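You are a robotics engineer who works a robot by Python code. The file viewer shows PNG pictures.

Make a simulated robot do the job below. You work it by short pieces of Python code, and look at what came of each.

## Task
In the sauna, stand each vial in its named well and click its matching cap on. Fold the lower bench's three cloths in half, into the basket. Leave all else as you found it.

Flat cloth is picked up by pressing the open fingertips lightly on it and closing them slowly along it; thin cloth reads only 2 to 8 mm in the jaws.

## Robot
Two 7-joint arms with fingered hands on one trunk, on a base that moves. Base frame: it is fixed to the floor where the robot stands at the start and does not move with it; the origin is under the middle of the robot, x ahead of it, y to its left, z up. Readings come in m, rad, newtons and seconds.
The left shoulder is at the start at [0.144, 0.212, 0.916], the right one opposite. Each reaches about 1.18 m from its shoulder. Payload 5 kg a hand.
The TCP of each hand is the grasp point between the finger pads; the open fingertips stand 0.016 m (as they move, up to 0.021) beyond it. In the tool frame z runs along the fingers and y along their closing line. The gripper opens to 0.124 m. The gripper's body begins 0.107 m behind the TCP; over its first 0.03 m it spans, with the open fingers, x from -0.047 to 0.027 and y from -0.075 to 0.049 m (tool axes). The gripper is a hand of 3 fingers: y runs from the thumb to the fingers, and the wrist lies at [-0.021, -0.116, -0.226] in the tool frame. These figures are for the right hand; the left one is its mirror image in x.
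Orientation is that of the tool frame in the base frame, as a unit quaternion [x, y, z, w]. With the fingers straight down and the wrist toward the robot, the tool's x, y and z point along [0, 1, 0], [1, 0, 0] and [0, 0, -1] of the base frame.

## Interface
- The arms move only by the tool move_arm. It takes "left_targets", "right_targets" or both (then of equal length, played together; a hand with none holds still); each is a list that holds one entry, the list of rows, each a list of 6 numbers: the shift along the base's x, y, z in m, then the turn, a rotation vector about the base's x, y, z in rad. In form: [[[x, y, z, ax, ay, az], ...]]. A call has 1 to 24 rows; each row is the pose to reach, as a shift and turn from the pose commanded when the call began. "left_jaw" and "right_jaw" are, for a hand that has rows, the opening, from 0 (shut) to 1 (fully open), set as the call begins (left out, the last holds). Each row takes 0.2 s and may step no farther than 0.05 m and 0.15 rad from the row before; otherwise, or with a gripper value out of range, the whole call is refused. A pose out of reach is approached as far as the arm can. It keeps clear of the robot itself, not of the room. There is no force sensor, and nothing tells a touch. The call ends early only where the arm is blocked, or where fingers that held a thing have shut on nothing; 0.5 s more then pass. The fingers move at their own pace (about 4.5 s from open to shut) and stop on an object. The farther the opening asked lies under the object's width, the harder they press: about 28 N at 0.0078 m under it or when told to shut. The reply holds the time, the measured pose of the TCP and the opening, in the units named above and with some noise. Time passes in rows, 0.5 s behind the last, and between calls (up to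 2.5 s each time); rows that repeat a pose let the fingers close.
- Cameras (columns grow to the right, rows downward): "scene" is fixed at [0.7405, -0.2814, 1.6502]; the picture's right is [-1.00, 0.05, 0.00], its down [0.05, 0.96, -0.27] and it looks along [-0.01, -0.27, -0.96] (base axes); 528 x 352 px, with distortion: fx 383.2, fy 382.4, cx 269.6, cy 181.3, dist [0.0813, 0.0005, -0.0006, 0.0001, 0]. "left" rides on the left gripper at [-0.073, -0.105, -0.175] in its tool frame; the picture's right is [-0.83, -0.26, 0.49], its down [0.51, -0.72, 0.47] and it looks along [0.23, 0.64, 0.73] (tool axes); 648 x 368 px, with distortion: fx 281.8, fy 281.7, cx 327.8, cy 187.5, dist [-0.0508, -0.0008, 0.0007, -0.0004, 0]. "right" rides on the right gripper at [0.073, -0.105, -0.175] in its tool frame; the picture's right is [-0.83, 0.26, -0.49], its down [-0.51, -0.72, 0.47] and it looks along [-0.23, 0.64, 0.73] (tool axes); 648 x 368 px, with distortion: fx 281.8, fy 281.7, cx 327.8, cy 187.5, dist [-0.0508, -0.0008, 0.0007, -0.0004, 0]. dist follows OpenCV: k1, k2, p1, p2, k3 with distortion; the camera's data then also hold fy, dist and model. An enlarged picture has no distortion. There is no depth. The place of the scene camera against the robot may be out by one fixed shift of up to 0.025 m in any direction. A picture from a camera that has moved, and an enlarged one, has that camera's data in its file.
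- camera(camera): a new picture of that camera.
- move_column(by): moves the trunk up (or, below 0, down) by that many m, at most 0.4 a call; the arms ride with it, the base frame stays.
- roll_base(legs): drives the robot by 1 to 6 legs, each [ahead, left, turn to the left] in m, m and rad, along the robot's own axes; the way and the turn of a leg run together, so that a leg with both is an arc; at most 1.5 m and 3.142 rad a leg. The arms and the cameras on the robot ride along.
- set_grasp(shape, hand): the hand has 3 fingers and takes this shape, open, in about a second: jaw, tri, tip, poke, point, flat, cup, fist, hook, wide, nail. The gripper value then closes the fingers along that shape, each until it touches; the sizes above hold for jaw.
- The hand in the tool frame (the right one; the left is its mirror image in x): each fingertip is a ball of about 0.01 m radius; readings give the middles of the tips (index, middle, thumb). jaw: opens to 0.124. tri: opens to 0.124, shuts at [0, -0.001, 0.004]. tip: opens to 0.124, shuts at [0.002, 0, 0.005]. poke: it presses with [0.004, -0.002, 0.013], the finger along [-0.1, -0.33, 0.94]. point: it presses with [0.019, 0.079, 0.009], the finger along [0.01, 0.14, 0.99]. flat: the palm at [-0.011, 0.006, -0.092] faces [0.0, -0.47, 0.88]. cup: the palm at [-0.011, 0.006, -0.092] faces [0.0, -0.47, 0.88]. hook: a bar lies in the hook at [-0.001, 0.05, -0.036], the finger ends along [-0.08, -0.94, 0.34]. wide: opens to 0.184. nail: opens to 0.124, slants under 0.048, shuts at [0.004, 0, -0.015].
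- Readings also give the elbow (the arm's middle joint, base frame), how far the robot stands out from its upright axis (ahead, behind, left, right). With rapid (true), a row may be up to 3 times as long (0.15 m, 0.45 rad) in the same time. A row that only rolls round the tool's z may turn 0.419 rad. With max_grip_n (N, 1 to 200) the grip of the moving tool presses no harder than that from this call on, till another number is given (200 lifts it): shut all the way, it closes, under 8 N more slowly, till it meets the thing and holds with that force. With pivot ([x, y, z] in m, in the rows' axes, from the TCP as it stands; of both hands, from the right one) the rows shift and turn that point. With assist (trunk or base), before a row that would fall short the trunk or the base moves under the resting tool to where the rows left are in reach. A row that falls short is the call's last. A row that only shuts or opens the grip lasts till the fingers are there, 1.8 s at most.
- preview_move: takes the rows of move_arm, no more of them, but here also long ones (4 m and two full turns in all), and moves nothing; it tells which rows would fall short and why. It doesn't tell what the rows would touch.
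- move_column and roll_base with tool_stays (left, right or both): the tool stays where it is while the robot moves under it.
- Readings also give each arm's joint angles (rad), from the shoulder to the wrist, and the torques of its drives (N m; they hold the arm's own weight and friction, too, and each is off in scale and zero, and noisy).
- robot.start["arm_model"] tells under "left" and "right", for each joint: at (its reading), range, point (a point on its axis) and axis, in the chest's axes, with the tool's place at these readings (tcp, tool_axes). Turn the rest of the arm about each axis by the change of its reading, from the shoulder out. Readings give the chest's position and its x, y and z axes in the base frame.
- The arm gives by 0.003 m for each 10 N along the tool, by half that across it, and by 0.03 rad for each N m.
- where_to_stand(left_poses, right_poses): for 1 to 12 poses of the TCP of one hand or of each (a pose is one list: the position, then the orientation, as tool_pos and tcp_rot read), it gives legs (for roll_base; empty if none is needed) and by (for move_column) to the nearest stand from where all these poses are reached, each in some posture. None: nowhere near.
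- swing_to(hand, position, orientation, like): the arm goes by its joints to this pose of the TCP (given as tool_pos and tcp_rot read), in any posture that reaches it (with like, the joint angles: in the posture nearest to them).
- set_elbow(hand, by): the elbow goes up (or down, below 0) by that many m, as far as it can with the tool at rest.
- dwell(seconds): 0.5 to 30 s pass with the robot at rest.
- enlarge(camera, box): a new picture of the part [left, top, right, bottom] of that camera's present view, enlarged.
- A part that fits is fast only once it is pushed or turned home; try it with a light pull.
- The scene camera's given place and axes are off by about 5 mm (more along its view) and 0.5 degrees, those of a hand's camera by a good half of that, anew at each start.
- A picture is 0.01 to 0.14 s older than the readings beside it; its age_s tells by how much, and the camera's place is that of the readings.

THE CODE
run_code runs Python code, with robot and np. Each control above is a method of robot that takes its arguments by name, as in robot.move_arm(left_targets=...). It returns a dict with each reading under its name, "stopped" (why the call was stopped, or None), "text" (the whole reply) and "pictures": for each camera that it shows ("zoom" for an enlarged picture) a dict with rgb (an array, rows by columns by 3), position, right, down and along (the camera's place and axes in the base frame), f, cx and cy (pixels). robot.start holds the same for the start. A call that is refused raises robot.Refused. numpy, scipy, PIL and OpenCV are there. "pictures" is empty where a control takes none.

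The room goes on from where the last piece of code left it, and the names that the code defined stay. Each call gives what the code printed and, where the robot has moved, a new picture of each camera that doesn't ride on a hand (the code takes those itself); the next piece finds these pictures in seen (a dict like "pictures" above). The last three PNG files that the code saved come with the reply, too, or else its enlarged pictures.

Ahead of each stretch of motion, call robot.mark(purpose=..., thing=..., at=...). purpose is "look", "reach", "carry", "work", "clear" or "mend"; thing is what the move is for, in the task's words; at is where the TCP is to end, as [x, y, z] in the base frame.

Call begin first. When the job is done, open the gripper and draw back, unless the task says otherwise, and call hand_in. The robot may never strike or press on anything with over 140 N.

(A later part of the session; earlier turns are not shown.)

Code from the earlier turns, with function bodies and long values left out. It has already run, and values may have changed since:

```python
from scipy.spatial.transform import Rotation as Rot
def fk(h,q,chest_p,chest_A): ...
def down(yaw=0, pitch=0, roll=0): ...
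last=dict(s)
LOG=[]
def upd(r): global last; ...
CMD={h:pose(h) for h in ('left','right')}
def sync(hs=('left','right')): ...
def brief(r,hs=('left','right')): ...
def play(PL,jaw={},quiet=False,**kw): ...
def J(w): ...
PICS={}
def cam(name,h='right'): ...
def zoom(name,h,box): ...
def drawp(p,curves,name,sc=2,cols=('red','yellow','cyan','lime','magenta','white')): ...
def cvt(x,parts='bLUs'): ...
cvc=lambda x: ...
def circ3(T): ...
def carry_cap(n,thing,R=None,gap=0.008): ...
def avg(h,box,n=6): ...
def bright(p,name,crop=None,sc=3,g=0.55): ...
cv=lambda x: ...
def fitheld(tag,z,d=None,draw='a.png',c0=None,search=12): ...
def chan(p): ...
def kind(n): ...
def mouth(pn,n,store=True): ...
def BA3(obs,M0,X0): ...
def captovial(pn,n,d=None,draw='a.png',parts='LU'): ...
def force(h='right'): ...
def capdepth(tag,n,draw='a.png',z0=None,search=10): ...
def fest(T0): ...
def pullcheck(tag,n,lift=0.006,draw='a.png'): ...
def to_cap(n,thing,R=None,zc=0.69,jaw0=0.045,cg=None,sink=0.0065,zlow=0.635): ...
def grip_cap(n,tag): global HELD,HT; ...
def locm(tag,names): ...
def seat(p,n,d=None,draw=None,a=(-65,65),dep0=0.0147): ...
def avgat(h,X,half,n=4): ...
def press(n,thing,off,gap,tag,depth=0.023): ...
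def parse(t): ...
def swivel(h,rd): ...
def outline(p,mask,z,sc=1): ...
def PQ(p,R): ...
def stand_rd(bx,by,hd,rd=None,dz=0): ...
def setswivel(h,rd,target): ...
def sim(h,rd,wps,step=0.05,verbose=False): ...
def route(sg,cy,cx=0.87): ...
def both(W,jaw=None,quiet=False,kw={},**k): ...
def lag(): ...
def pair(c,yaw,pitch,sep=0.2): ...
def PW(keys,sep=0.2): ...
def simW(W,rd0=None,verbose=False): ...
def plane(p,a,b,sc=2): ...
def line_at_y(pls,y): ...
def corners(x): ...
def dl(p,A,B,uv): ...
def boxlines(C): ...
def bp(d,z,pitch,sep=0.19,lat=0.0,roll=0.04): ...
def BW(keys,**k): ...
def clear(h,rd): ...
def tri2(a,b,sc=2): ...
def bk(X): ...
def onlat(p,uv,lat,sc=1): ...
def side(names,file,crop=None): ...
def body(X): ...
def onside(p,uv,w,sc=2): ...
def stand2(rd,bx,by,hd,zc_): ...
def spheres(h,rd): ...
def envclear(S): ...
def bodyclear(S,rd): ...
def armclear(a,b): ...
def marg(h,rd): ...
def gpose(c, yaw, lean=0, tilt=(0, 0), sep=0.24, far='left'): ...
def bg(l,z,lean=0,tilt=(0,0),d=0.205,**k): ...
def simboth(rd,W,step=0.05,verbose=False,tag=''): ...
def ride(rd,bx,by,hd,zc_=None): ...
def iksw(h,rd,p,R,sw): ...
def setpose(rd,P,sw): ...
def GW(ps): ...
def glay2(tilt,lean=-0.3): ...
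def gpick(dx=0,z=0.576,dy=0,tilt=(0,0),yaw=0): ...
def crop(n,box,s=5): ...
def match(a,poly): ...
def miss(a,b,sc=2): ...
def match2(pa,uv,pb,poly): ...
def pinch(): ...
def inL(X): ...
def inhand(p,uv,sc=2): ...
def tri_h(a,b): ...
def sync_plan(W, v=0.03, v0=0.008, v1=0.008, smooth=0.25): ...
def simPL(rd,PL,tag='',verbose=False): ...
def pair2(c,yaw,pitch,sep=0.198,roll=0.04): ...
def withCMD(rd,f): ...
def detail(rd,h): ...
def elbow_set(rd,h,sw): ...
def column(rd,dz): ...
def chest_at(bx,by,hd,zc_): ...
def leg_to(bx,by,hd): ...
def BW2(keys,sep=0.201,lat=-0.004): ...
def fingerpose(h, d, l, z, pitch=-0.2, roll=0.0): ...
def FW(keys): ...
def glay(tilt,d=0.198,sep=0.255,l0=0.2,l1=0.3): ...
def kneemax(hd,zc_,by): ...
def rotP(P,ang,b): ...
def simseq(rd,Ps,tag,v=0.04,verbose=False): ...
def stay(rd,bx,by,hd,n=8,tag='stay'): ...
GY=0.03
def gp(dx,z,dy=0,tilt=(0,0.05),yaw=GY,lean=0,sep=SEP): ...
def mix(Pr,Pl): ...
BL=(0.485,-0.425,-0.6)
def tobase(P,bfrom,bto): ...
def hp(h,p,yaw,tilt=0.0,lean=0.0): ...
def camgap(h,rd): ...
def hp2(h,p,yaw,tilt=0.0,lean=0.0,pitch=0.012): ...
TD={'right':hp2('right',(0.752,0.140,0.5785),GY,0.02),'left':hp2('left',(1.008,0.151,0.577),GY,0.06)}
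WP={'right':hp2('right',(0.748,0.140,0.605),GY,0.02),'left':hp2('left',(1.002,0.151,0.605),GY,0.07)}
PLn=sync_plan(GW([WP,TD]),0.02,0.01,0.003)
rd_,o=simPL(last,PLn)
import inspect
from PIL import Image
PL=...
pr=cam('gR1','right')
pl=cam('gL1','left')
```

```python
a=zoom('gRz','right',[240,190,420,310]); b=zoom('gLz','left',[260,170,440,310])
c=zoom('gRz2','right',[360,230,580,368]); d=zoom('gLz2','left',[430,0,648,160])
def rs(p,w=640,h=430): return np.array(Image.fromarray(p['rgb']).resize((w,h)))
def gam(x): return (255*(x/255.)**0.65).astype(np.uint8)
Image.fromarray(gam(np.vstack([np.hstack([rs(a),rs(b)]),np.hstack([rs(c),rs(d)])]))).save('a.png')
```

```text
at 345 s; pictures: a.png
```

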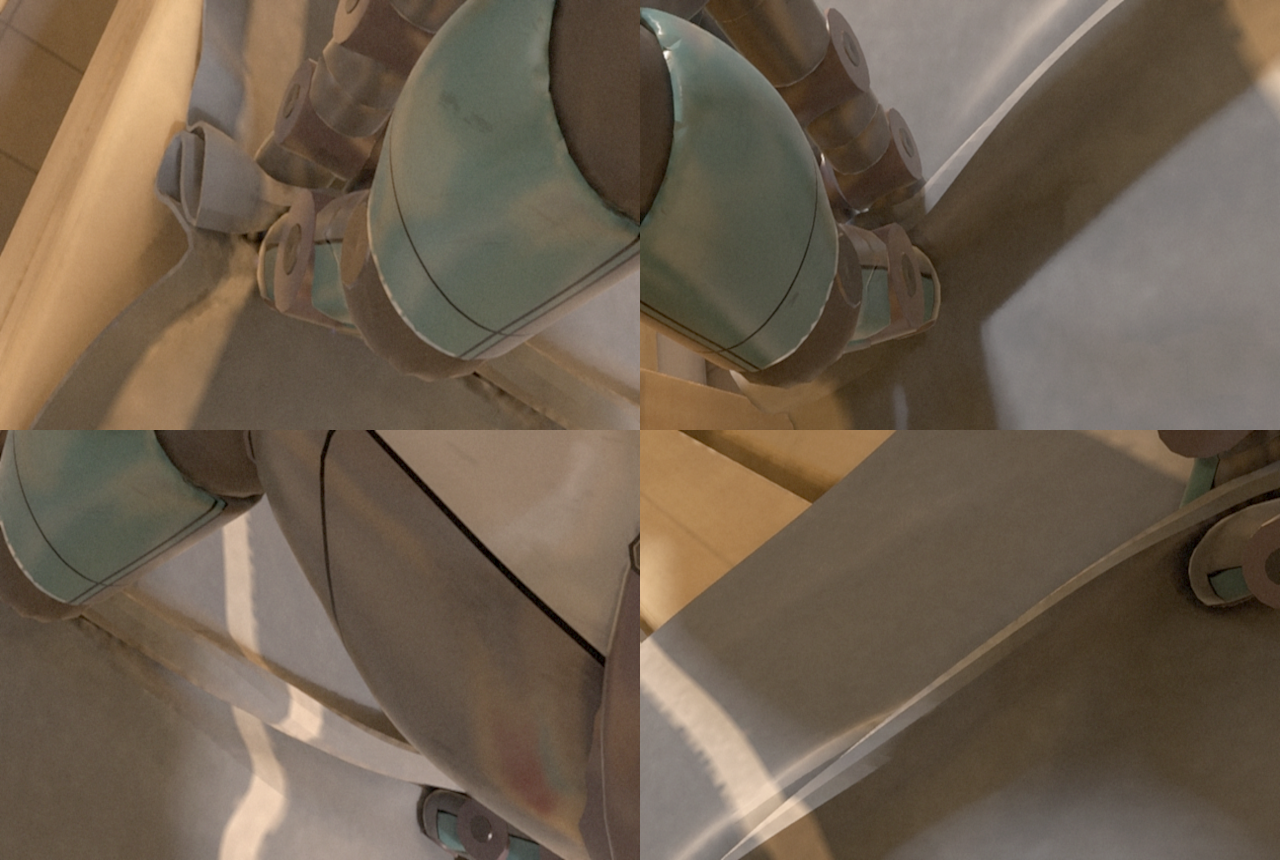

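```python
print([(k,PICS[k]['rd']['t'],PICS[k]['cam'][0]) for k in PICS if 'rd' in PICS[k] and PICS[k]['rd']['t']>140])
import re
for t in LOG:
    m=re.search(r't: ([\d.]+)',t); 
    tt=float(m.group(1))
    if tt>150:
        lf=re.search(r'left_fingertips: (.*)',t); rf=re.search(r'right_fingertips: (.*)',t)
        lp=re.search(r'left_tool_pos: (.*)',t); rp=re.search(r'right_tool_pos: (.*)',t)
        s='%.1f'%tt
        for f,p in ((lf,lp),(rf,rp)):
            if f:
                f=np.array(eval(f.group(1))); s+=' | %s it %.4f mt %.4f'%(p.group(1),np.linalg.norm(f[0]-f[2]),np.linalg.norm(f[1]-f[2]))
        print(s)
```

```text
.6, 'r'), ('DF', 146.6, 'r'), ('DGv_full', 149.4, 'r'), ('DGv', 149.4, 'r'), ('DHa_full', 150.9, 'r'), ('DHa', 150.9, 'r'), ('DHb_full', 153.1, 'r'), ('DHb', 153.1, 'r'), ('DI_full', 154.2, 'r'), ('DI', 154.2, 'r'), ('EAr', 159.4, 'r'), ('EAl', 159.4, 'l'), ('EBr', 171.3, 'r'), ('EBl', 171.3, 'l'), ('ECr', 172.9, 'r'), ('ECl', 172.9, 'l'), ('EDr', 175.4, 'r'), ('EDl', 175.4, 'l'), ('EEr', 177.3, 'r'), ('EEl', 177.3, 'l'), ('EFr', 179.4, 'r'), ('EFl', 179.4, 'l'), ('EGr', 184.2, 'r'), ('EGl', 184.2, 'l'), ('EGr1', 184.2, 'r'), ('EGl1', 184.2, 'l'), ('EGr2', 184.2, 'r'), ('pre_lay_right', 184.2, 'r'), ('pre_lay_left', 184.2, 'l'), ('pre_lay_scene', 184.2, 's'), ('lay0_right', 188.0, 'r'), ('lay0_left', 188.0, 'l'), ('a', 297.6, 'r'), ('b', 297.6, 'l'), ('c', 191.0, 'l'), ('lay1_right', 191.0, 'r'), ('lay1_left', 191.0, 'l'), ('lay2_right', 195.1, 'r'), ('lay2_left', 195.1, 'l'), ('lay3_right', 198.2, 'r'), ('lay3_left', 198.2, 'l'), ('redsc', 198.2, 's'), ('RAr', 203.4, 'r'), ('RAl', 203.4, 'l'), ('RBr', 205.3, 'r'), ('RBl', 205.3, 'l'), ('RCr', 207.8, 'r'), ('RCl', 207.8, 'l'), ('RDr', 209.9, 'r'), ('RDl', 209.9, 'l'), ('legs', 209.9, 's'),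 ('sc_', 209.9, 's'), ('REr', 215.2, 'r'), ('REl', 215.2, 'l'), ('fall', 215.2, 's'), ('fall2', 219.1, 's'), ('FAr', 219.1, 'r'), ('FAl', 219.1, 'l'), ('fall3', 219.1, 's'), ('fall4', 219.1, 'l'), ('FB1', 221.3, 'l'), ('FB2', 221.3, 's'), ('FB3', 221.3, 'r'), ('FC1', 227.1, 'l'), ('FC3', 227.1, 'r'), ('FD1', 229.0, 'l'), ('FD2', 229.0, 's'), ('FEr', 233.5, 'r'), ('FEl', 233.5, 'l'), ('FE1', 233.5, 'l'), ('FE2', 233.5, 's'), ('FE3', 233.5, 'r'), ('FFr', 241.7, 'r'), ('FFl', 241.7, 'l'), ('FF2', 241.7, 's'), ('FF3', 241.7, 'r'), ('FF1', 241.7, 'l'), ('FG3', 246.3, 'r'), ('FG1', 246.3, 'l'), ('FG2', 246.3, 's'), ('FH3', 250.4, 'r'), ('FH1', 250.4, 'l'), ('FH2', 250.4, 's'), ('FIr', 256.1, 'r'), ('FIl', 256.1, 'l'), ('FI2', 256.1, 's'), ('FJr', 261.5, 'r'), ('FJl', 261.5, 'l'), ('FJ2', 261.5, 's'), ('FJ3', 261.5, 'r'), ('FKr', 266.0, 'r'), ('FK2', 266.0, 's'), ('FK3', 266.0, 'r'), ('FK4', 266.0, 's'), ('FL2', 271.1, 's'), ('FL3', 271.1, 'r'), ('FL1', 271.1, 'l'), ('FM2', 275.4, 's'), ('FM3', 275.4, 'r'), ('FN2', 279.6, 's'), ('FN3', 279.6, 'r'), ('FOr', 286.7, 'r'), ('FOl', 286.7, 'l'), ('legs2', 291.1, 's'), ('FPl', 291.1, 'l'), ('FQr', 297.6, 'r'), ('FQl', 297.6, 'l'), ('FRr', 305.0, 'r'), ('FRl', 305.0, 'l'), ('FSr', 310.7, 'r'), ('FSl', 310.7, 'l'), ('FTr', 312.6, 'r'), ('FTl', 312.6, 'l'), ('FUr', 316.0, 'r'), ('FUl', 316.0, 'l'), ('G1', 320.9, 'l'), ('G2', 320.9, 'r'), ('G3', 316.0, 'r'), ('FVr', 318.6, 'r'), ('FVl', 318.6, 'l'), ('FWr', 320.9, 'r'), ('FWl', 320.9, 'l'), ('GAr', 325.4, 'r'), ('GAl', 325.4, 'l'), ('GBr', 334.6, 'r'), ('GBl', 334.6, 'l'), ('GCr', 336.6, 'r'), ('GCl', 336.6, 'l'), ('gR0', 337.3, 'r'), ('gL0', 337.3, 'l'), ('gR1', 345.2, 'r'), ('gL1', 345.2, 'l'), ('gRz', 345.2, 'r'), ('gLz', 345.2, 'l'), ('gRz2', 345.2, 'r'), ('gLz2', 345.2, 'l')]
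150.9 | [0.9621, -0.2958, 0.7242] it 0.1429 mt 0.1436 | [1.0315, -0.6717, 0.6522] it 0.0379 mt 0.0408
153.1 | [0.9609, -0.2949, 0.7258] it 0.1429 mt 0.1436 | [1.0319, -0.6707, 0.645] it 0.0351 mt 0.0388
154.2 | [0.9624, -0.2959, 0.7247] it 0.1429 mt 0.1436 | [1.0312, -0.6718, 0.6506] it 0.0349 mt 0.0400
155.2 | [0.9624, -0.2958, 0.7245] it 0.1429 mt 0.1436 | [1.0318, -0.6711, 0.6473] it 0.0365 mt 0.0411
157.1 | [0.9625, -0.2958, 0.7243] it 0.1429 mt 0.1436 | [1.0318, -0.6712, 0.6463] it 0.0686 mt 0.0686
159.4 | [0.8697, -0.3851, 0.6804] it 0.0667 mt 0.0674 | [0.8712, -0.5892, 0.6814] it 0.0686 mt 0.0686
172.9 | [0.8689, -0.3907, 0.5788] it 0.0672 mt 0.0684 | [0.8733, -0.5915, 0.5798] it 0.0686 mt 0.0683
175.4 | [0.8692, -0.391, 0.5788] it 0.0229 mt 0.0268 | [0.8733, -0.5908, 0.58] it 0.0239 mt 0.0270
177.3 | [0.8689, -0.3907, 0.6505] it 0.0212 mt 0.0234 | [0.8728, -0.5909, 0.6513] it 0.0222 mt 0.0250
179.4 | [0.9528, -0.43, 0.8006] it 0.0212 mt 0.0234 | [0.9474, -0.6296, 0.7999] it 0.0222 mt 0.0250
184.2 | [1.1167, -0.5609, 1.22] it 0.0215 mt 0.0236 | [1.0834, -0.7573, 1.2201] it 0.0227 mt 0.0245
188.0 | [1.4031, -0.6114, 1.1894] it 0.0215 mt 0.0236 | [1.3749, -0.799, 1.1893] it 0.0146 mt 0.0217
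191.0 | [1.4063, -0.6221, 1.1347] it 0.0215 mt 0.0236 | [1.3788, -0.8064, 1.1348] it 0.0146 mt 0.0217
195.1 | [1.2398, -0.5835, 1.0335] it 0.0208 mt 0.0227 | [1.2115, -0.7761, 1.0332] it 0.0146 mt 0.0211
198.2 | [1.2206, -0.5777, 1.1294] it 0.0502 mt 0.0514 | [1.1912, -0.776, 1.1302] it 0.0498 mt 0.0518
203.4 | [0.8617, -0.1163, 0.6697] it 0.0669 mt 0.0677 | [0.8623, -0.3166, 0.67] it 0.0660 mt 0.0680
205.3 | [0.8617, -0.1173, 0.5789] it 0.0669 mt 0.0677 | [0.862, -0.3157, 0.5812] it 0.0660 mt 0.0683
207.8 | [0.8616, -0.1172, 0.5781] it 0.0240 mt 0.0257 | [0.8623, -0.3147, 0.5816] it 0.0265 mt 0.0298
209.9 | [0.8613, -0.1173, 0.6505] it 0.0196 mt 0.0228 | [0.8615, -0.3149, 0.6497] it 0.0225 mt 0.0259
215.2 | [1.0745, -0.5489, 1.2249] it 0.0155 mt 0.0193 | [1.0465, -0.7409, 1.2247] it 0.0186 mt 0.0202
219.1 | [0.9194, -0.4988, 0.7395] it 0.0711 mt 0.0728 | [0.8098, -0.6992, 0.7095] it 0.0702 mt 0.0715
221.3 | [0.9196, -0.4988, 0.74] it 0.0711 mt 0.0728 | [0.9355, -0.8367, 0.6444] it 0.0702 mt 0.0715
222.6 | [0.9197, -0.499, 0.7401] it 0.0711 mt 0.0728 | [0.9332, -0.8382, 0.597] it 0.0702 mt 0.0715
227.1 | [0.9197, -0.499, 0.7401] it 0.0711 mt 0.0728 | [0.9332, -0.8383, 0.5973] it 0.0152 mt 0.0220
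229.0 | [0.9196, -0.4989, 0.7401] it 0.0711 mt 0.0728 | [0.8852, -0.7998, 0.6406] it 0.0152 mt 0.0220
233.5 | [0.8796, -0.2, 0.74] it 0.0711 mt 0.0728 | [0.9703, -0.53, 0.8348] it 0.0165 mt 0.0216
241.7 | [0.9459, -0.4566, 0.8614] it 0.0711 mt 0.0728 | [0.8995, -0.5593, 0.8554] it 0.0165 mt 0.0216
246.3 | [0.9162, -0.5182, 0.7893] it 0.0711 mt 0.0728 | [0.8997, -0.5591, 0.8552] it 0.0165 mt 0.0216
250.4 | [0.9162, -0.518, 0.7892] it 0.0194 mt 0.0214 | [0.8997, -0.5591, 0.8551] it 0.0165 mt 0.0216
256.1 | [0.9299, -0.3596, 0.8951] it 0.0194 mt 0.0214 | [0.9198, -0.57, 0.7804] it 0.0768 mt 0.0772
261.5 | [0.92, -0.36, 0.8995] it 0.0194 mt 0.0215 | [0.9197, -0.5702, 0.7804] it 0.0768 mt 0.0772
266.0 | [0.8897, -0.3594, 0.9046] it 0.0194 mt 0.0215 | [0.9452, -0.4571, 0.756] it 0.0768 mt 0.0772
271.1 | [0.8897, -0.3593, 0.9047] it 0.0194 mt 0.0215 | [0.8465, -0.4057, 0.7403] it 0.0579 mt 0.0589
275.4 | [0.8898, -0.3593, 0.9046] it 0.0194 mt 0.0215 | [0.8379, -0.3935, 0.736] it 0.0579 mt 0.0589
279.6 | [0.8898, -0.3593, 0.9046] it 0.0194 mt 0.0215 | [0.8401, -0.3876, 0.735] it 0.0205 mt 0.0225
284.9 | [0.9249, -0.3764, 0.9041] it 0.0212 mt 0.0239 | [0.8935, -0.5483, 0.8408] it 0.0218 mt 0.0235
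286.7 | [0.9597, -0.4103, 0.9152] it 0.0212 mt 0.0239 | [0.9496, -0.6073, 0.9154] it 0.0205 mt 0.0224
295.3 | [1.0548, -0.562, 1.3263] it 0.0212 mt 0.0239 | [1.0246, -0.7585, 1.327] it 0.0205 mt 0.0224
305.0 | [1.4038, -0.61, 1.2044] it 0.0212 mt 0.0239 | [1.3734, -0.8083, 1.2047] it 0.0205 mt 0.0224
310.7 | [1.434, -0.6132, 1.0801] it 0.0212 mt 0.0239 | [1.4029, -0.8148, 1.0796] it 0.0205 mt 0.0224
312.6 | [1.4192, -0.6088, 1.0361] it 0.0212 mt 0.0239 | [1.3896, -0.8108, 1.0354] it 0.0205 mt 0.0224
316.0 | [1.3599, -0.599, 1.1702] it 0.0629 mt 0.0646 | [1.3287, -0.8017, 1.1691] it 0.0634 mt 0.0638
318.6 | [1.3518, -0.6033, 1.029] it 0.0629 mt 0.0646 | [1.3271, -0.7867, 1.0322] it 0.0624 mt 0.0638
320.9 | [1.3634, -0.6057, 1.0724] it 0.0636 mt 0.0657 | [1.3375, -0.7893, 1.0726] it 0.0629 mt 0.0647
325.4 | [1.2718, -0.2162, 1.1595] it 0.1125 mt 0.1135 | [1.0791, -0.3657, 1.1495] it 0.1134 mt 0.1148
329.2 | [1.2481, -0.1784, 1.1403] it 0.1125 mt 0.1135 | [1.0352, -0.2604, 1.0998] it 0.1134 mt 0.1148
334.6 | [0.9653, 0.1483, 0.6897] it 0.1125 mt 0.1135 | [0.7085, 0.1416, 0.689] it 0.1140 mt 0.1148
336.6 | [1.0069, 0.1523, 0.5777] it 0.1131 mt 0.1145 | [0.7507, 0.1419, 0.5798] it 0.1123 mt 0.1148
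337.3 | [1.0073, 0.1522, 0.5769] it 0.1131 mt 0.1145 | [0.7507, 0.1423, 0.5795] it 0.1123 mt 0.1148
345.2 | [1.0072, 0.1537, 0.5781] it 0.0203 mt 0.0195 | [0.7503, 0.1417, 0.5809] it 0.0203 mt 0.0206
at 345 s; pictures: none, as the robot has not moved
```

```python
print(last['left_fingertips'],last['right_fingertips'])
for k in ['EDr','RCr','FQr']: print(k,PICS[k]['rd']['left_fingertips'],PICS[k]['rd']['right_fingertips'])
def rs(p,w=640,h=364): return np.array(Image.fromarray(p['rgb']).resize((w,h)))
Image.fromarray(gam(np.vstack([np.hstack([rs(PICS[a]),rs(PICS[b])]) for a,b in (('EDr','EDl'),('RCr','RCl'),('RDr','RDl'))]))).save('a.png')
a=zoom('gRz3','right',[268,210,348,280]); b=zoom('gLz3','left',[560,0,648,70])
Image.fromarray(gam(np.hstack([rs(a,640,560),rs(b,640,560)]))).save('b.png')
```

```text
[[-0.0078, 0.0056, 0.0047], [0.0148, 0.001, 0.0051], [0.0009, -0.0127, 0.0041]] [[0.0082, 0.0041, 0.0048], [-0.0152, 0.0012, 0.0051], [-0.0012, -0.0139, 0.0036]]
EDr [[-0.008, 0.0063, 0.0044], [0.0157, 0.0053, 0.004], [-0.0012, -0.0155, 0.0029]] [[0.009, 0.0054, 0.0047], [-0.016, 0.0058, 0.0039], [-0.0007, -0.0164, 0.0037]]
RCr [[-0.0089, 0.0043, 0.0042], [0.0156, 0.0029, 0.0026], [0.0002, -0.0177, 0.0014]] [[0.0094, 0.002, 0.0044], [-0.0149, 0.0034, 0.004], [-0.0004, -0.0226, 0.0037]]
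FQr [[-0.0084, 0.0069, 0.0061], [0.0163, 0.0062, 0.0046], [0.0009, -0.012, 0.0035]] [[0.0081, 0.0046, 0.0056], [-0.0155, 0.003, 0.0052], [-0.0007, -0.0138, 0.0041]]
at 345 s; pictures: a.png, b.png
```

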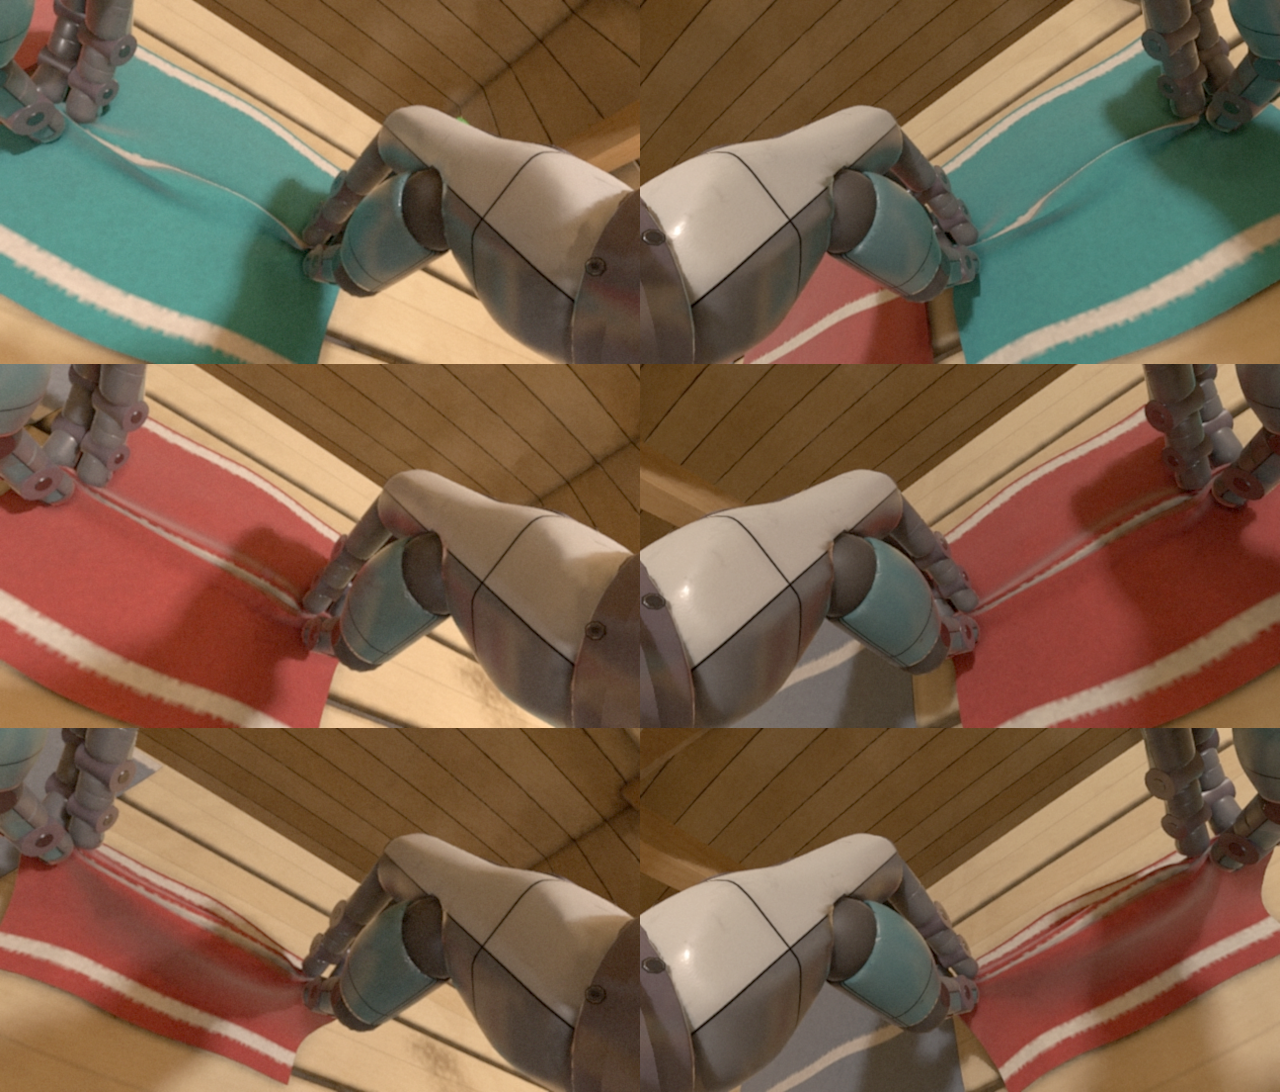

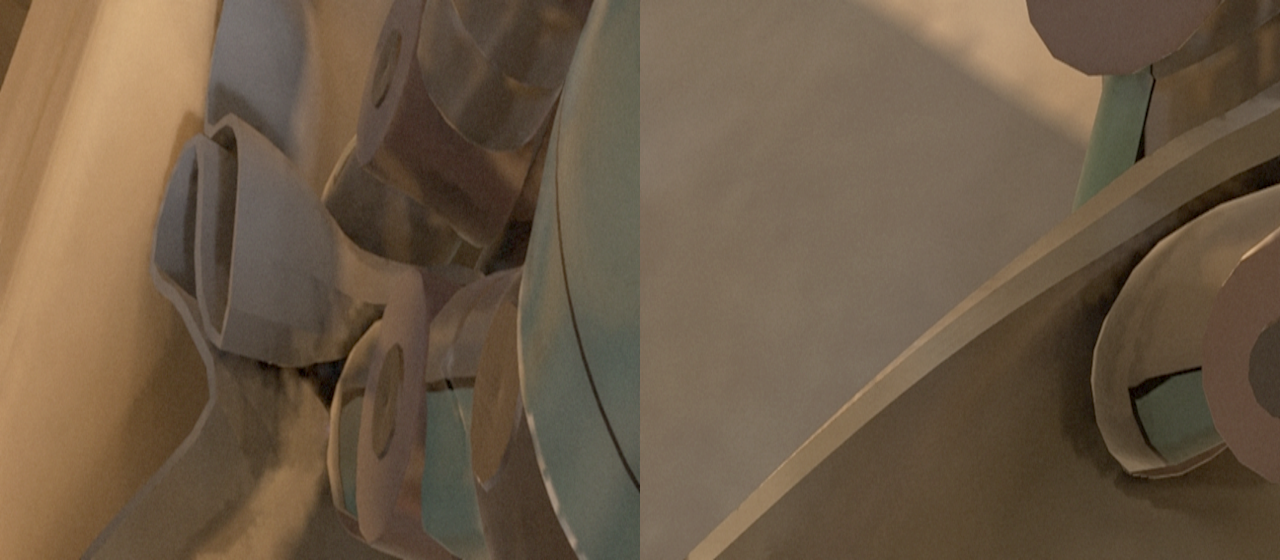

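```python
Ps=[gp(-0.012,0.62,sep=0.253), gp(-0.04,0.76,sep=0.25,tilt=(0.03,0.08))]
rd=simseq(dict(last),Ps,'lift')
robot.mark(purpose='work',thing='grey cloth',at=[float(x) for x in Ps[-1]['right'][0]])
PL=sync_plan(GW(Ps),v=0.022,v0=0.005,v1=0.008)
play(PL,{'right':0,'left':0},max_grip_n=8); pinch()
pr=cam('gR2','right'); pl=cam('gL2','left')
Image.fromarray(gam(np.vstack([pr['rgb'],pl['rgb']]))).save('a.png')
```

```text
lift rows 8 | R sw 43 d 0.67-0.78 mg 0.38(j2) wall 0.49 ub 0.18 lb 0.08 body 0.13 err 0.000 | L sw 99 d 0.77-0.89 mg 0.65(j5) wall 1.01 ub 0.03 lb 0.08 body 0.22 err 0.000 | arms 0.12 sep 0.250-0.257
right pos [0.7066 0.1413 0.7598] cmd [0.7081 0.1403 0.76  ] ypr [ 1.599 -0.016 -0.024] w 0.0 elbow [0.8429, -0.4, 0.9178]
left pos [0.9577 0.1481 0.7591] cmd [0.9579 0.1477 0.76  ] ypr [-1.539 -0.017  0.078] w 0.0 elbow [0.5559, 0.2659, 1.1699]
t 348.5 stopped None base [0.4456, -0.3908, 0.423] chest [0.4849, -0.3763, 1.2986]
left i-t 0.0209 m-t 0.0207 ty -0.0137 w 0.0000 lag [-0.0002  0.0004 -0.0009]
right i-t 0.0204 m-t 0.0206 ty -0.0139 w 0.0000 lag [-0.0015  0.001  -0.0002]
at 349 s; pictures: scene, a.png
```

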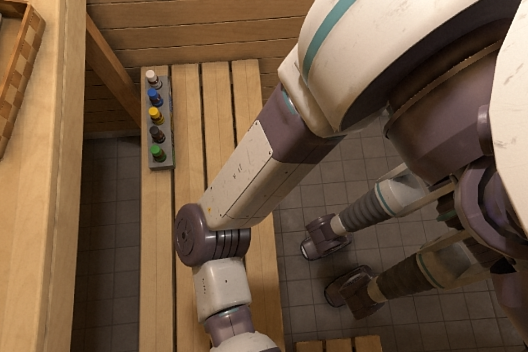

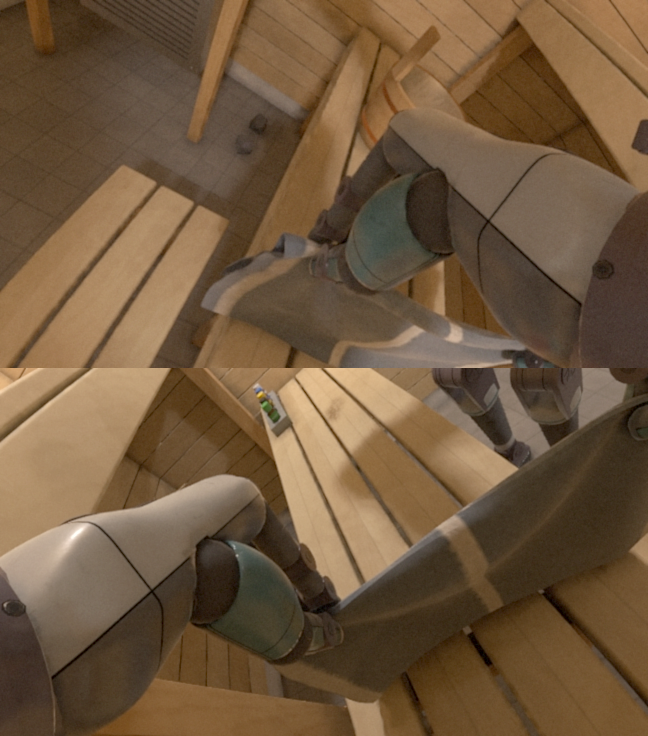

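```python
a=zoom('gRz4','right',[190,200,370,340]); b=zoom('gLz4','left',[540,0,648,84]); c=zoom('gRz5','right',[380,270,560,368]); d=zoom('gLz5','left',[260,190,440,340])
Image.fromarray(gam(np.vstack([np.hstack([rs(a,640,480),rs(b,640,480)]),np.hstack([rs(c,640,400),rs(d,640,400)])]))).save('b.png')
T=tobase(bg(-0.02,1.28,0.1,(0.25,0.25),d=0.14,sep=0.25),BL,last['robot x, y, heading'])
Ps=[gpose([0.86,0.15,0.95],0.3,0,(0.12,0.14),sep=0.25), gpose([0.92,0.19,1.21],0.7,0.05,(0.25,0.22),sep=0.25), T]
print(T)
rd=simseq(dict(last),Ps,'lift2',verbose=True)
rd2=ride(rd,*BL); detail(rd2,'right'); detail(rd2,'left')
rd3=simseq(rd2,glay((0.25,0.25),sep=0.25),'lay',verbose=True)
```

```text
{'right': (array([1.0294, 0.0534, 1.28  ]), Rotation.from_matrix(array([[-0.6226, -0.7511,  0.2197],
                            [-0.7424,  0.6557,  0.1376],
                            [-0.2474, -0.0774, -0.9658]]))), 'left': (array([1.19  , 0.2449, 1.28  ]), Rotation.from_matrix(array([[ 0.6226,  0.7417,  0.2496],
                            [ 0.7424, -0.6606,  0.1113],
                            [ 0.2474,  0.116 , -0.9619]])))}
[0.83 0.14 0.77] R [42.4   0.67  0.39  2.    0.5   0.18  0.26  0.14  0.  ] L [99.9   0.76  0.7   5.    1.08  0.06  0.26  0.26  0.  ] [0.125 0.251]
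[0.84 0.15 0.79] R [43.5   0.66  0.39  2.    0.5   0.17  0.28  0.14  0.  ] L [99.4   0.76  0.7   5.    1.09  0.06  0.28  0.26  0.  ] [0.124 0.25 ]
[0.84 0.15 0.83] R [45.2   0.64  0.4   2.    0.5   0.15  0.31  0.15  0.  ] L [98.4   0.74  0.7   5.    1.09  0.07  0.32  0.27  0.  ] [0.123 0.249]
[0.85 0.15 0.86] R [46.9   0.63  0.41  2.    0.5   0.13  0.33  0.15  0.  ] L [97.3   0.73  0.7   5.    1.1   0.07  0.36  0.27  0.  ] [0.122 0.248]
[0.85 0.15 0.9 ] R [48.4   0.61  0.42  2.    0.5   0.11  0.35  0.16  0.  ] L [96.2   0.72  0.7   5.    1.1   0.07  0.39  0.27  0.  ] [0.122 0.248]
[0.86 0.15 0.94] R [49.7   0.6   0.42  2.    0.5   0.1   0.37  0.16  0.  ] L [94.9   0.72  0.71  5.    1.1   0.07  0.43  0.27  0.  ] [0.122 0.248]
[0.87 0.16 0.98] R [50.9   0.6   0.42  2.    0.51  0.09  0.39  0.16  0.  ] L [93.6   0.71  0.71  5.    1.1   0.09  0.47  0.28  0.  ] [0.122 0.247]
[0.88 0.16 1.02] R [51.8   0.6   0.41  2.    0.51  0.08  0.42  0.17  0.  ] L [92.2   0.71  0.71  5.    1.11  0.11  0.51  0.28  0.  ] [0.123 0.246]
[0.88 0.17 1.06] R [52.5   0.6   0.41  2.    0.52  0.08  0.44  0.17  0.  ] L [90.8   0.71  0.72  5.    1.11  0.14  0.55  0.28  0.  ] [0.124 0.245]
[0.89 0.17 1.09] R [53.    0.61  0.4   2.    0.52  0.09  0.46  0.17  0.  ] L [89.4   0.72  0.72  5.    1.11  0.17  0.58  0.28  0.  ] [0.125 0.245]
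[0.9  0.18 1.13] R [53.4   0.62  0.4   2.    0.53  0.1   0.49  0.18  0.  ] L [87.9   0.72  0.73  5.    1.11  0.2   0.62  0.28  0.  ] [0.128 0.246]
[0.92 0.18 1.16] R [53.4   0.63  0.4   2.    0.53  0.11  0.51  0.18  0.  ] L [86.7   0.73  0.75  5.    1.11  0.23  0.65  0.28  0.  ] [0.131 0.247]
[0.93 0.18 1.19] R [53.3   0.64  0.41  2.    0.53  0.13  0.53  0.18  0.  ] L [85.8   0.74  0.77  5.    1.1   0.26  0.68  0.28  0.  ] [0.13  0.248]
[0.96 0.18 1.21] R [52.9   0.66  0.42  2.    0.52  0.14  0.55  0.19  0.  ] L [85.2   0.75  0.77  5.    1.1   0.27  0.7   0.28  0.  ] [0.132 0.249]
[0.98 0.18 1.23] R [52.3   0.68  0.42  6.    0.52  0.15  0.56  0.19  0.  ] L [85.    0.77  0.78  5.    1.1   0.29  0.72  0.28  0.  ] [0.132 0.249]
[1.02 0.17 1.25] R [51.7   0.69  0.39  6.    0.51  0.15  0.57  0.19  0.  ] L [85.1   0.78  0.79  5.    1.09  0.3   0.74  0.28  0.  ] [0.132 0.249]
[1.05 0.16 1.26] R [51.    0.71  0.36  6.    0.51  0.16  0.59  0.2   0.  ] L [85.3   0.8   0.79  1.    1.08  0.32  0.74  0.28  0.  ] [0.132 0.249]
[1.08 0.15 1.27] R [50.5   0.73  0.33  6.    0.5   0.18  0.6   0.2   0.  ] L [85.6   0.82  0.78  1.    1.07  0.33  0.74  0.27  0.  ] [0.132 0.25 ]
[1.1  0.15 1.28] R [50.1   0.75  0.31  6.    0.5   0.18  0.61  0.2   0.  ] L [85.7   0.83  0.78  1.    1.07  0.33  0.74  0.27  0.  ] [0.132 0.25 ]
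[1.11 0.15 1.28] R [50.    0.75  0.31  6.    0.5   0.19  0.61  0.2   0.  ] L [85.7   0.83  0.78  1.    1.06  0.34  0.74  0.27  0.  ] [0.132 0.25 ]
lift2 rows 20 | R sw 50 d 0.60-0.75 mg 0.31(j6) wall 0.50 ub 0.08 lb 0.26 body 0.14 err 0.000 | L sw 86 d 0.71-0.83 mg 0.70(j5) wall 1.06 ub 0.06 lb 0.26 body 0.26 err 0.000 | arms 0.12 sep 0.245-0.251
[ 1.3  -0.71  1.28] R [50.2   0.76  0.3   6.    0.02  0.28  0.61  0.2   0.  ] L [85.6   0.84  0.78  1.    0.22  0.28  0.72  0.27  0.  ] [0.132 0.25 ]
[ 1.31 -0.73  1.27] R [50.7   0.77  0.3   6.    0.02  0.27  0.61  0.2   0.  ] L [85.2   0.85  0.79  5.    0.21  0.27  0.72  0.27  0.  ] [0.133 0.25 ]
[ 1.32 -0.76  1.26] R [51.6   0.79  0.3   6.    0.02  0.26  0.62  0.21  0.  ] L [84.2   0.88  0.75  5.    0.18  0.26  0.71  0.26  0.  ] [0.134 0.25 ]
[ 1.34 -0.79  1.24] R [52.4   0.8   0.31  6.    0.02  0.24  0.62  0.21  0.  ] L [83.1   0.89  0.65  4.    0.16  0.24  0.7   0.25  0.  ] [0.135 0.25 ]
[ 1.34 -0.78  1.2 ] R [52.6   0.79  0.34  6.    0.02  0.2   0.59  0.2   0.  ] L [83.6   0.89  0.68  4.    0.16  0.2   0.69  0.25  0.  ] [0.135 0.25 ]
[ 1.34 -0.76  1.17] R [53.4   0.78  0.37  6.    0.03  0.17  0.58  0.2   0.  ] L [83.4   0.88  0.71  5.    0.19  0.17  0.66  0.26  0.  ] [0.136 0.25 ]
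[ 1.35 -0.73  1.15] R [54.3   0.78  0.4   6.    0.04  0.15  0.57  0.2   0.  ] L [83.    0.87  0.69  5.    0.22  0.15  0.63  0.26  0.  ] [0.137 0.25 ]
[ 1.35 -0.7   1.12] R [55.1   0.78  0.43  6.    0.05  0.12  0.55  0.19  0.  ] L [82.7   0.86  0.67  5.    0.25  0.12  0.61  0.26  0.  ] [0.137 0.25 ]
[ 1.36 -0.67  1.1 ] R [55.8   0.78  0.41  2.    0.07  0.1   0.54  0.18  0.  ] L [82.6   0.86  0.64  5.    0.28  0.1   0.58  0.26  0.  ] [0.138 0.25 ]
[ 1.36 -0.64  1.07] R [56.4   0.78  0.38  2.    0.08  0.07  0.53  0.18  0.  ] L [82.6   0.86  0.6   5.    0.3   0.07  0.55  0.26  0.  ] [0.139 0.25 ]
[ 1.36 -0.63  1.05] R [56.7   0.78  0.36  2.    0.09  0.05  0.53  0.18  0.  ] L [82.6   0.86  0.58  5.    0.32  0.05  0.54  0.26  0.  ] [0.138 0.25 ]
[ 1.36 -0.62  1.05] R [56.8   0.78  0.35  2.    0.1   0.05  0.52  0.17  0.  ] L [82.6   0.86  0.57  5.    0.33  0.05  0.53  0.26  0.  ] [0.137 0.25 ]
lay rows 12 | R sw 57 d 0.76-0.80 mg 0.30(j6) wall 0.02 ub 0.05 lb 0.52 body 0.17 err 0.000 | L sw 83 d 0.84-0.89 mg 0.57(j5) wall 0.16 ub 0.05 lb 0.53 body 0.25 err 0.000 | arms 0.13 sep 0.250-0.250
at 350 s; pictures: b.png
```

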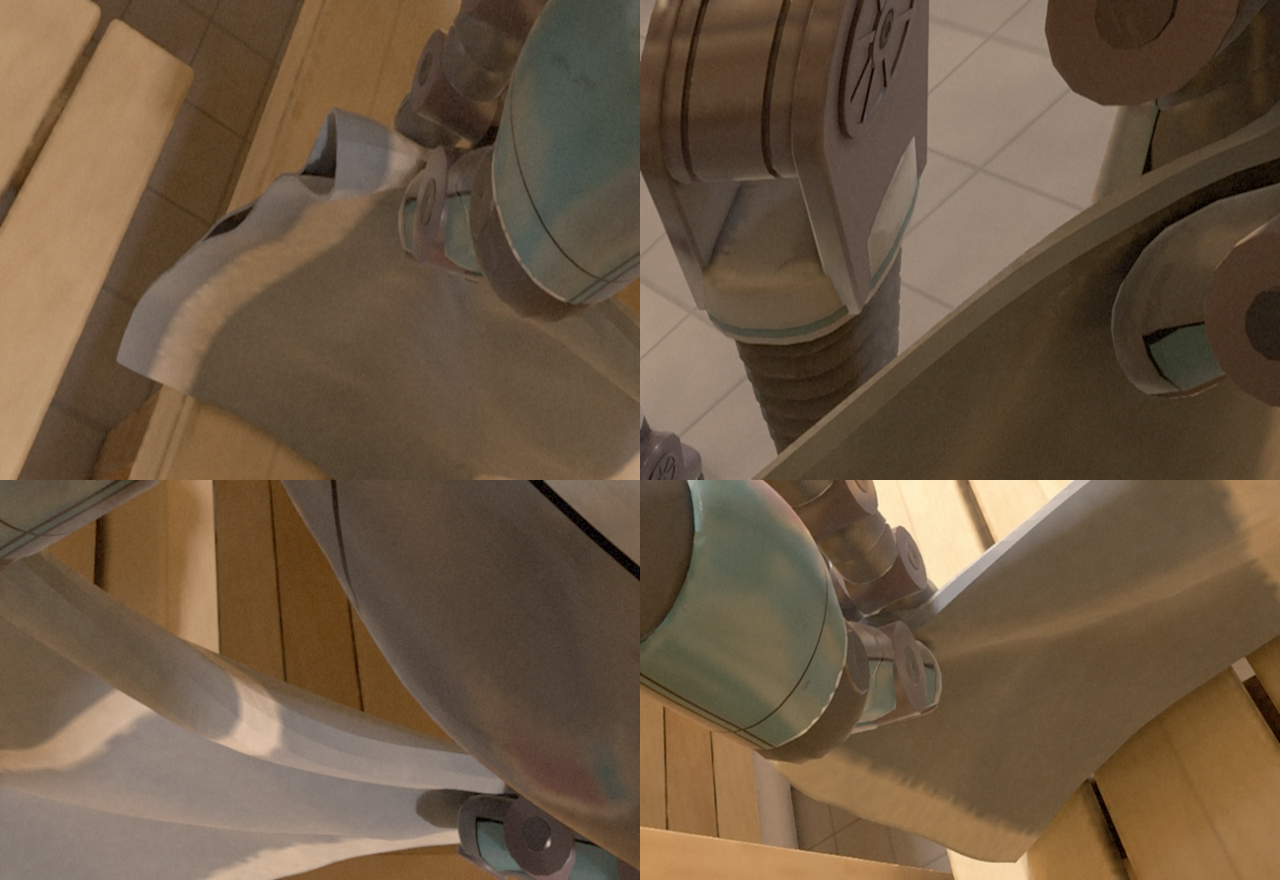

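```python
robot.mark(purpose='carry',thing='grey cloth',at=[float(x) for x in T['right'][0]])
PL=sync_plan(GW(Ps),v=0.032,v0=0.008,v1=0.008)
print(len(PL['right']))
play(PL); pinch()
print(swivel('right',last),swivel('left',last),marg('right',last),marg('left',last))
pr=cam('gR3','right'); pl=cam('gL3','left')
Image.fromarray(gam(np.vstack([pr['rgb'],pl['rgb']]))).save('a.png')
```

```text
24
right pos [1.0285 0.0541 1.2797] cmd [1.0294 0.0534 1.28  ] ypr [ 2.422  0.079 -0.251] w 0.0 elbow [1.043, -0.4078, 1.2708]
left pos [1.189  0.2459 1.2795] cmd [1.19   0.2449 1.28  ] ypr [-0.727 -0.118  0.256] w 0.0 elbow [0.6359, 0.2411, 1.3788]
t 355.7 stopped None base [0.4456, -0.3908, 0.423] chest [0.4851, -0.3761, 1.2981]
left i-t 0.0209 m-t 0.0207 ty -0.0137 w 0.0000 lag [-0.001   0.001  -0.0005]
right i-t 0.0210 m-t 0.0200 ty -0.0140 w 0.0000 lag [-0.0009  0.0007 -0.0003]
(57.8, 0.751) (85.4, 0.832) (np.float64(0.3961300000000001), 6) (np.float64(0.7770600000000001), 1)
at 356 s; pictures: scene, a.png
```

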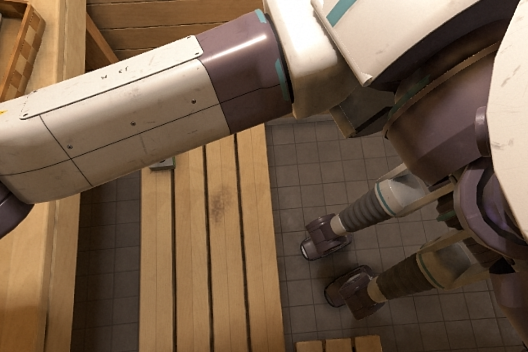

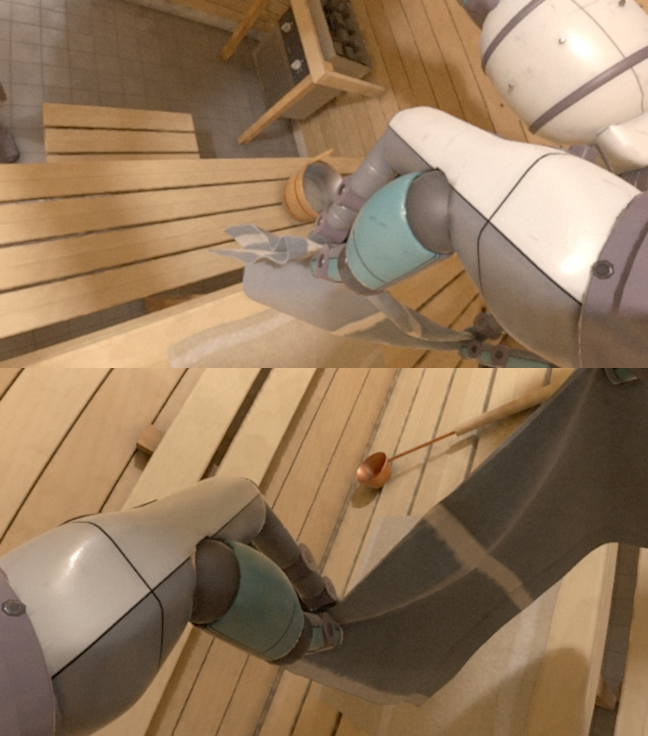

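```python
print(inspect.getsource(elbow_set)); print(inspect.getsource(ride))
for sw in (34,38,42,46):
    r0=elbow_set(dict(last),'right',sw)
    print(sw, 'elbow',np.round(r0['right_elbow'],3), marg('right',r0))
    r1=ride(r0,*BL); print(envclear(spheres('right',r1)))
    simseq(r1,glay((0.25,0.25),sep=0.25),'lay')
print(leg_to(*BL))
```

```text
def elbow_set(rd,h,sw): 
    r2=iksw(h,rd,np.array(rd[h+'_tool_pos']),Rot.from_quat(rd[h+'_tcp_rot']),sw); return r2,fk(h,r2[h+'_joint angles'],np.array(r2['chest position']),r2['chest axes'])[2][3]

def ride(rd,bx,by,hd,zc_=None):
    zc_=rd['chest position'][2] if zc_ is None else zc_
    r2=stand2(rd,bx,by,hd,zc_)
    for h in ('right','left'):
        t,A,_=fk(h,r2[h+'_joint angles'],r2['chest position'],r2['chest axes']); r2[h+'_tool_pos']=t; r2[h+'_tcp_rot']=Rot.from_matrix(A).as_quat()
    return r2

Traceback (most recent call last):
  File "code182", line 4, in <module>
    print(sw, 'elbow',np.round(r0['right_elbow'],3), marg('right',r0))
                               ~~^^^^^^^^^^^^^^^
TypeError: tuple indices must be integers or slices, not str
at 356 s; pictures: none, as the robot has not moved
```

```python
for sw in (34,38,42,46):
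    r0,e=elbow_set(dict(last),'right',sw)
    print(sw, 'elbow',np.round(e,3), marg('right',r0))
    r1=ride(r0,*BL); print(envclear(spheres('right',r1)))
    simseq(r1,glay((0.25,0.25),sep=0.25),'lay')
print(leg_to(*BL), last['right_elbow'], fk('right',last['right_joint angles'],np.array(last['chest position']),last['chest axes'])[2][3])
```

```text
34 elbow [ 1.003 -0.338  1.196] (np.float64(0.12189803708968738), 6)
[0.0739 0.254  0.5622]
lay rows 12 | R sw 41 d 0.76-0.80 mg 0.12(j6) wall 0.06 ub 0.05 lb 0.47 body 0.16 err 0.000 | L sw 82 d 0.84-0.89 mg 0.58(j5) wall 0.16 ub 0.05 lb 0.53 body 0.25 err 0.000 | arms 0.13 sep 0.250-0.250
38 elbow [ 1.011 -0.351  1.206] (np.float64(0.1670214839810653), 6)
[0.0602 0.2565 0.5727]
lay rows 12 | R sw 45 d 0.76-0.80 mg 0.17(j6) wall 0.05 ub 0.05 lb 0.48 body 0.16 err 0.000 | L sw 82 d 0.84-0.89 mg 0.58(j5) wall 0.16 ub 0.05 lb 0.53 body 0.25 err 0.000 | arms 0.13 sep 0.250-0.250
42 elbow [ 1.019 -0.362  1.217] (np.float64(0.2088680467138433), 6)
[0.0483 0.2565 0.5831]
lay rows 12 | R sw 49 d 0.76-0.80 mg 0.21(j6) wall 0.04 ub 0.05 lb 0.50 body 0.17 err 0.000 | L sw 82 d 0.84-0.89 mg 0.58(j5) wall 0.16 ub 0.05 lb 0.53 body 0.25 err 0.000 | arms 0.13 sep 0.250-0.250
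46 elbow [ 1.026 -0.374  1.23 ] (np.float64(0.25726346104195197), 6)
[0.0356 0.2565 0.5961]
lay rows 12 | R sw 53 d 0.76-0.80 mg 0.26(j6) wall 0.03 ub 0.05 lb 0.51 body 0.17 err 0.000 | L sw 82 d 0.84-0.89 mg 0.58(j5) wall 0.16 ub 0.05 lb 0.53 body 0.25 err 0.000 | arms 0.13 sep 0.250-0.250
[0.021888317619399134, -0.0473592815801961, -1.023] [1.043, -0.4078, 1.2708] [ 1.043  -0.4077  1.2715]
at 356 s; pictures: none, as the robot has not moved
```

```python
tgt=bg(-0.02,1.28,0.1,(0.25,0.25),d=0.14,sep=0.25)
robot.mark(purpose='carry',thing='grey cloth',at=[float(x) for x in tgt['right'][0]])
r=upd(robot.set_elbow(hand='right',by=-0.063)); print(r['stopped'],swivel('right',last),marg('right',last),last['right_elbow'],last['right_tool_pos'])
r1=ride(dict(last),*BL); wc=envclear(spheres('right',r1)); print(wc); pinch()
if wc[0]>0.04 and not r['stopped']:
    r=upd(robot.roll_base(legs=[leg_to(*BL)])); sync(); brief(r); pinch()
    print(envclear(spheres('right',last)),swivel('right',last))
    pr=cam('gR4','right'); pl=cam('gL4','left')
    Image.fromarray(gam(np.vstack([pr['rgb'],pl['rgb']]))).save('a.png')
```

```text
None (39.9, 0.752) (np.float64(0.19213000000000013), 6) [1.0149, -0.3571, 1.2122] [1.0286, 0.0542, 1.2802]
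[0.0537 0.2568 0.5783]
left i-t 0.0209 m-t 0.0207 ty -0.0137 w 0.0000 lag [-0.0005  0.0004 -0.0002]
right i-t 0.0210 m-t 0.0200 ty -0.0140 w 0.0000 lag [-0.0008  0.0008  0.0002]
left pos [ 1.3965 -0.7399  1.2792] cmd [ 1.3965 -0.7399  1.2792] ypr [-1.751 -0.115  0.254] w 0.0 elbow [1.104, -0.271, 1.3788]
right pos [ 1.1494 -0.7027  1.2801] cmd [ 1.1494 -0.7027  1.2801] ypr [ 1.399  0.082 -0.251] w 0.0 elbow [0.7911, -0.9049, 1.213]
t 361.0 stopped None base [0.4662, -0.4387, -0.602] chest [0.4988, -0.462, 1.2985]
left i-t 0.0209 m-t 0.0207 ty -0.0137 w 0.0000 lag [0. 0. 0.]
right i-t 0.0210 m-t 0.0200 ty -0.0140 w 0.0000 lag [0. 0. 0.]
[0.0402 0.2571 0.5797] (40.2, 0.752)
at 361 s; pictures: scene, a.png
```

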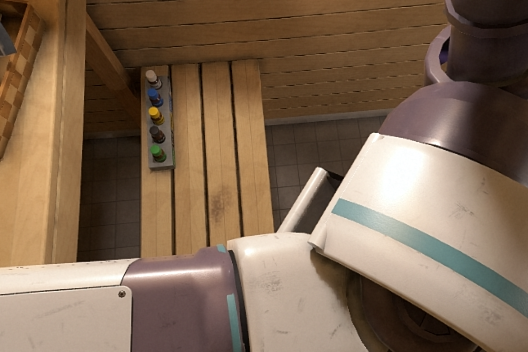

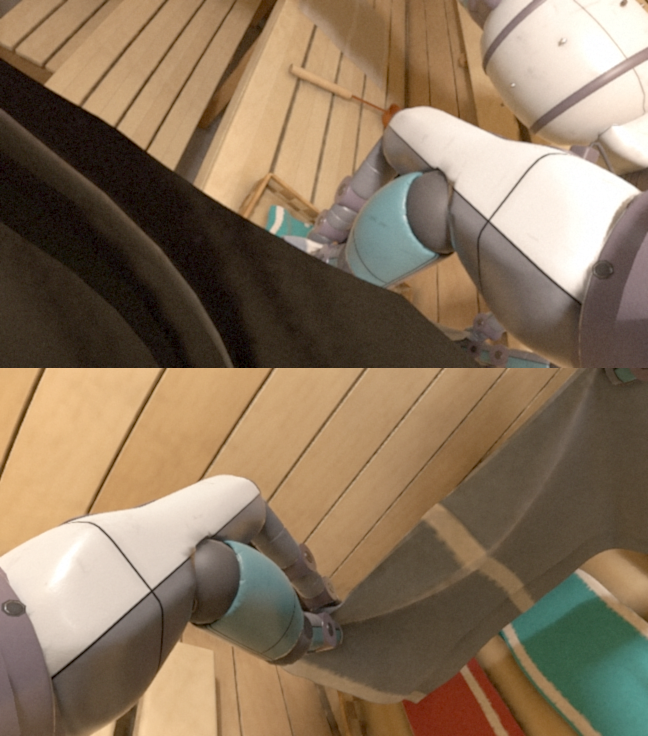

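```python
pr2=cam('gR4b','right')
def g2(x,g=0.45): return (255*(x/255.)**g).astype(np.uint8)
Image.fromarray(np.vstack([np.hstack([g2(PICS['gR4']['rgb']),g2(pr2['rgb'])]),np.hstack([PICS['FQr']['rgb'],PICS['FRr']['rgb']])])).save('a.png')
print(pr2['position'],pr2['along'],pr2['right'],pr2['down'],pr2.get('age_s'))
z=zoom('gLz6','left',[470,0,648,200]); s=zoom('gS6','scene',[0,0,120,160])
Image.fromarray(np.hstack([rs(z,570,640),rs(s,480,640)])).save('b.png')
```

```text
[ 1.0206 -0.773   1.4394] [ 0.5005  0.5075 -0.7013] [0.7254 0.1962 0.6598] [ 0.4725 -0.839  -0.27  ] 0.027
at 364 s; pictures: a.png, b.png
```

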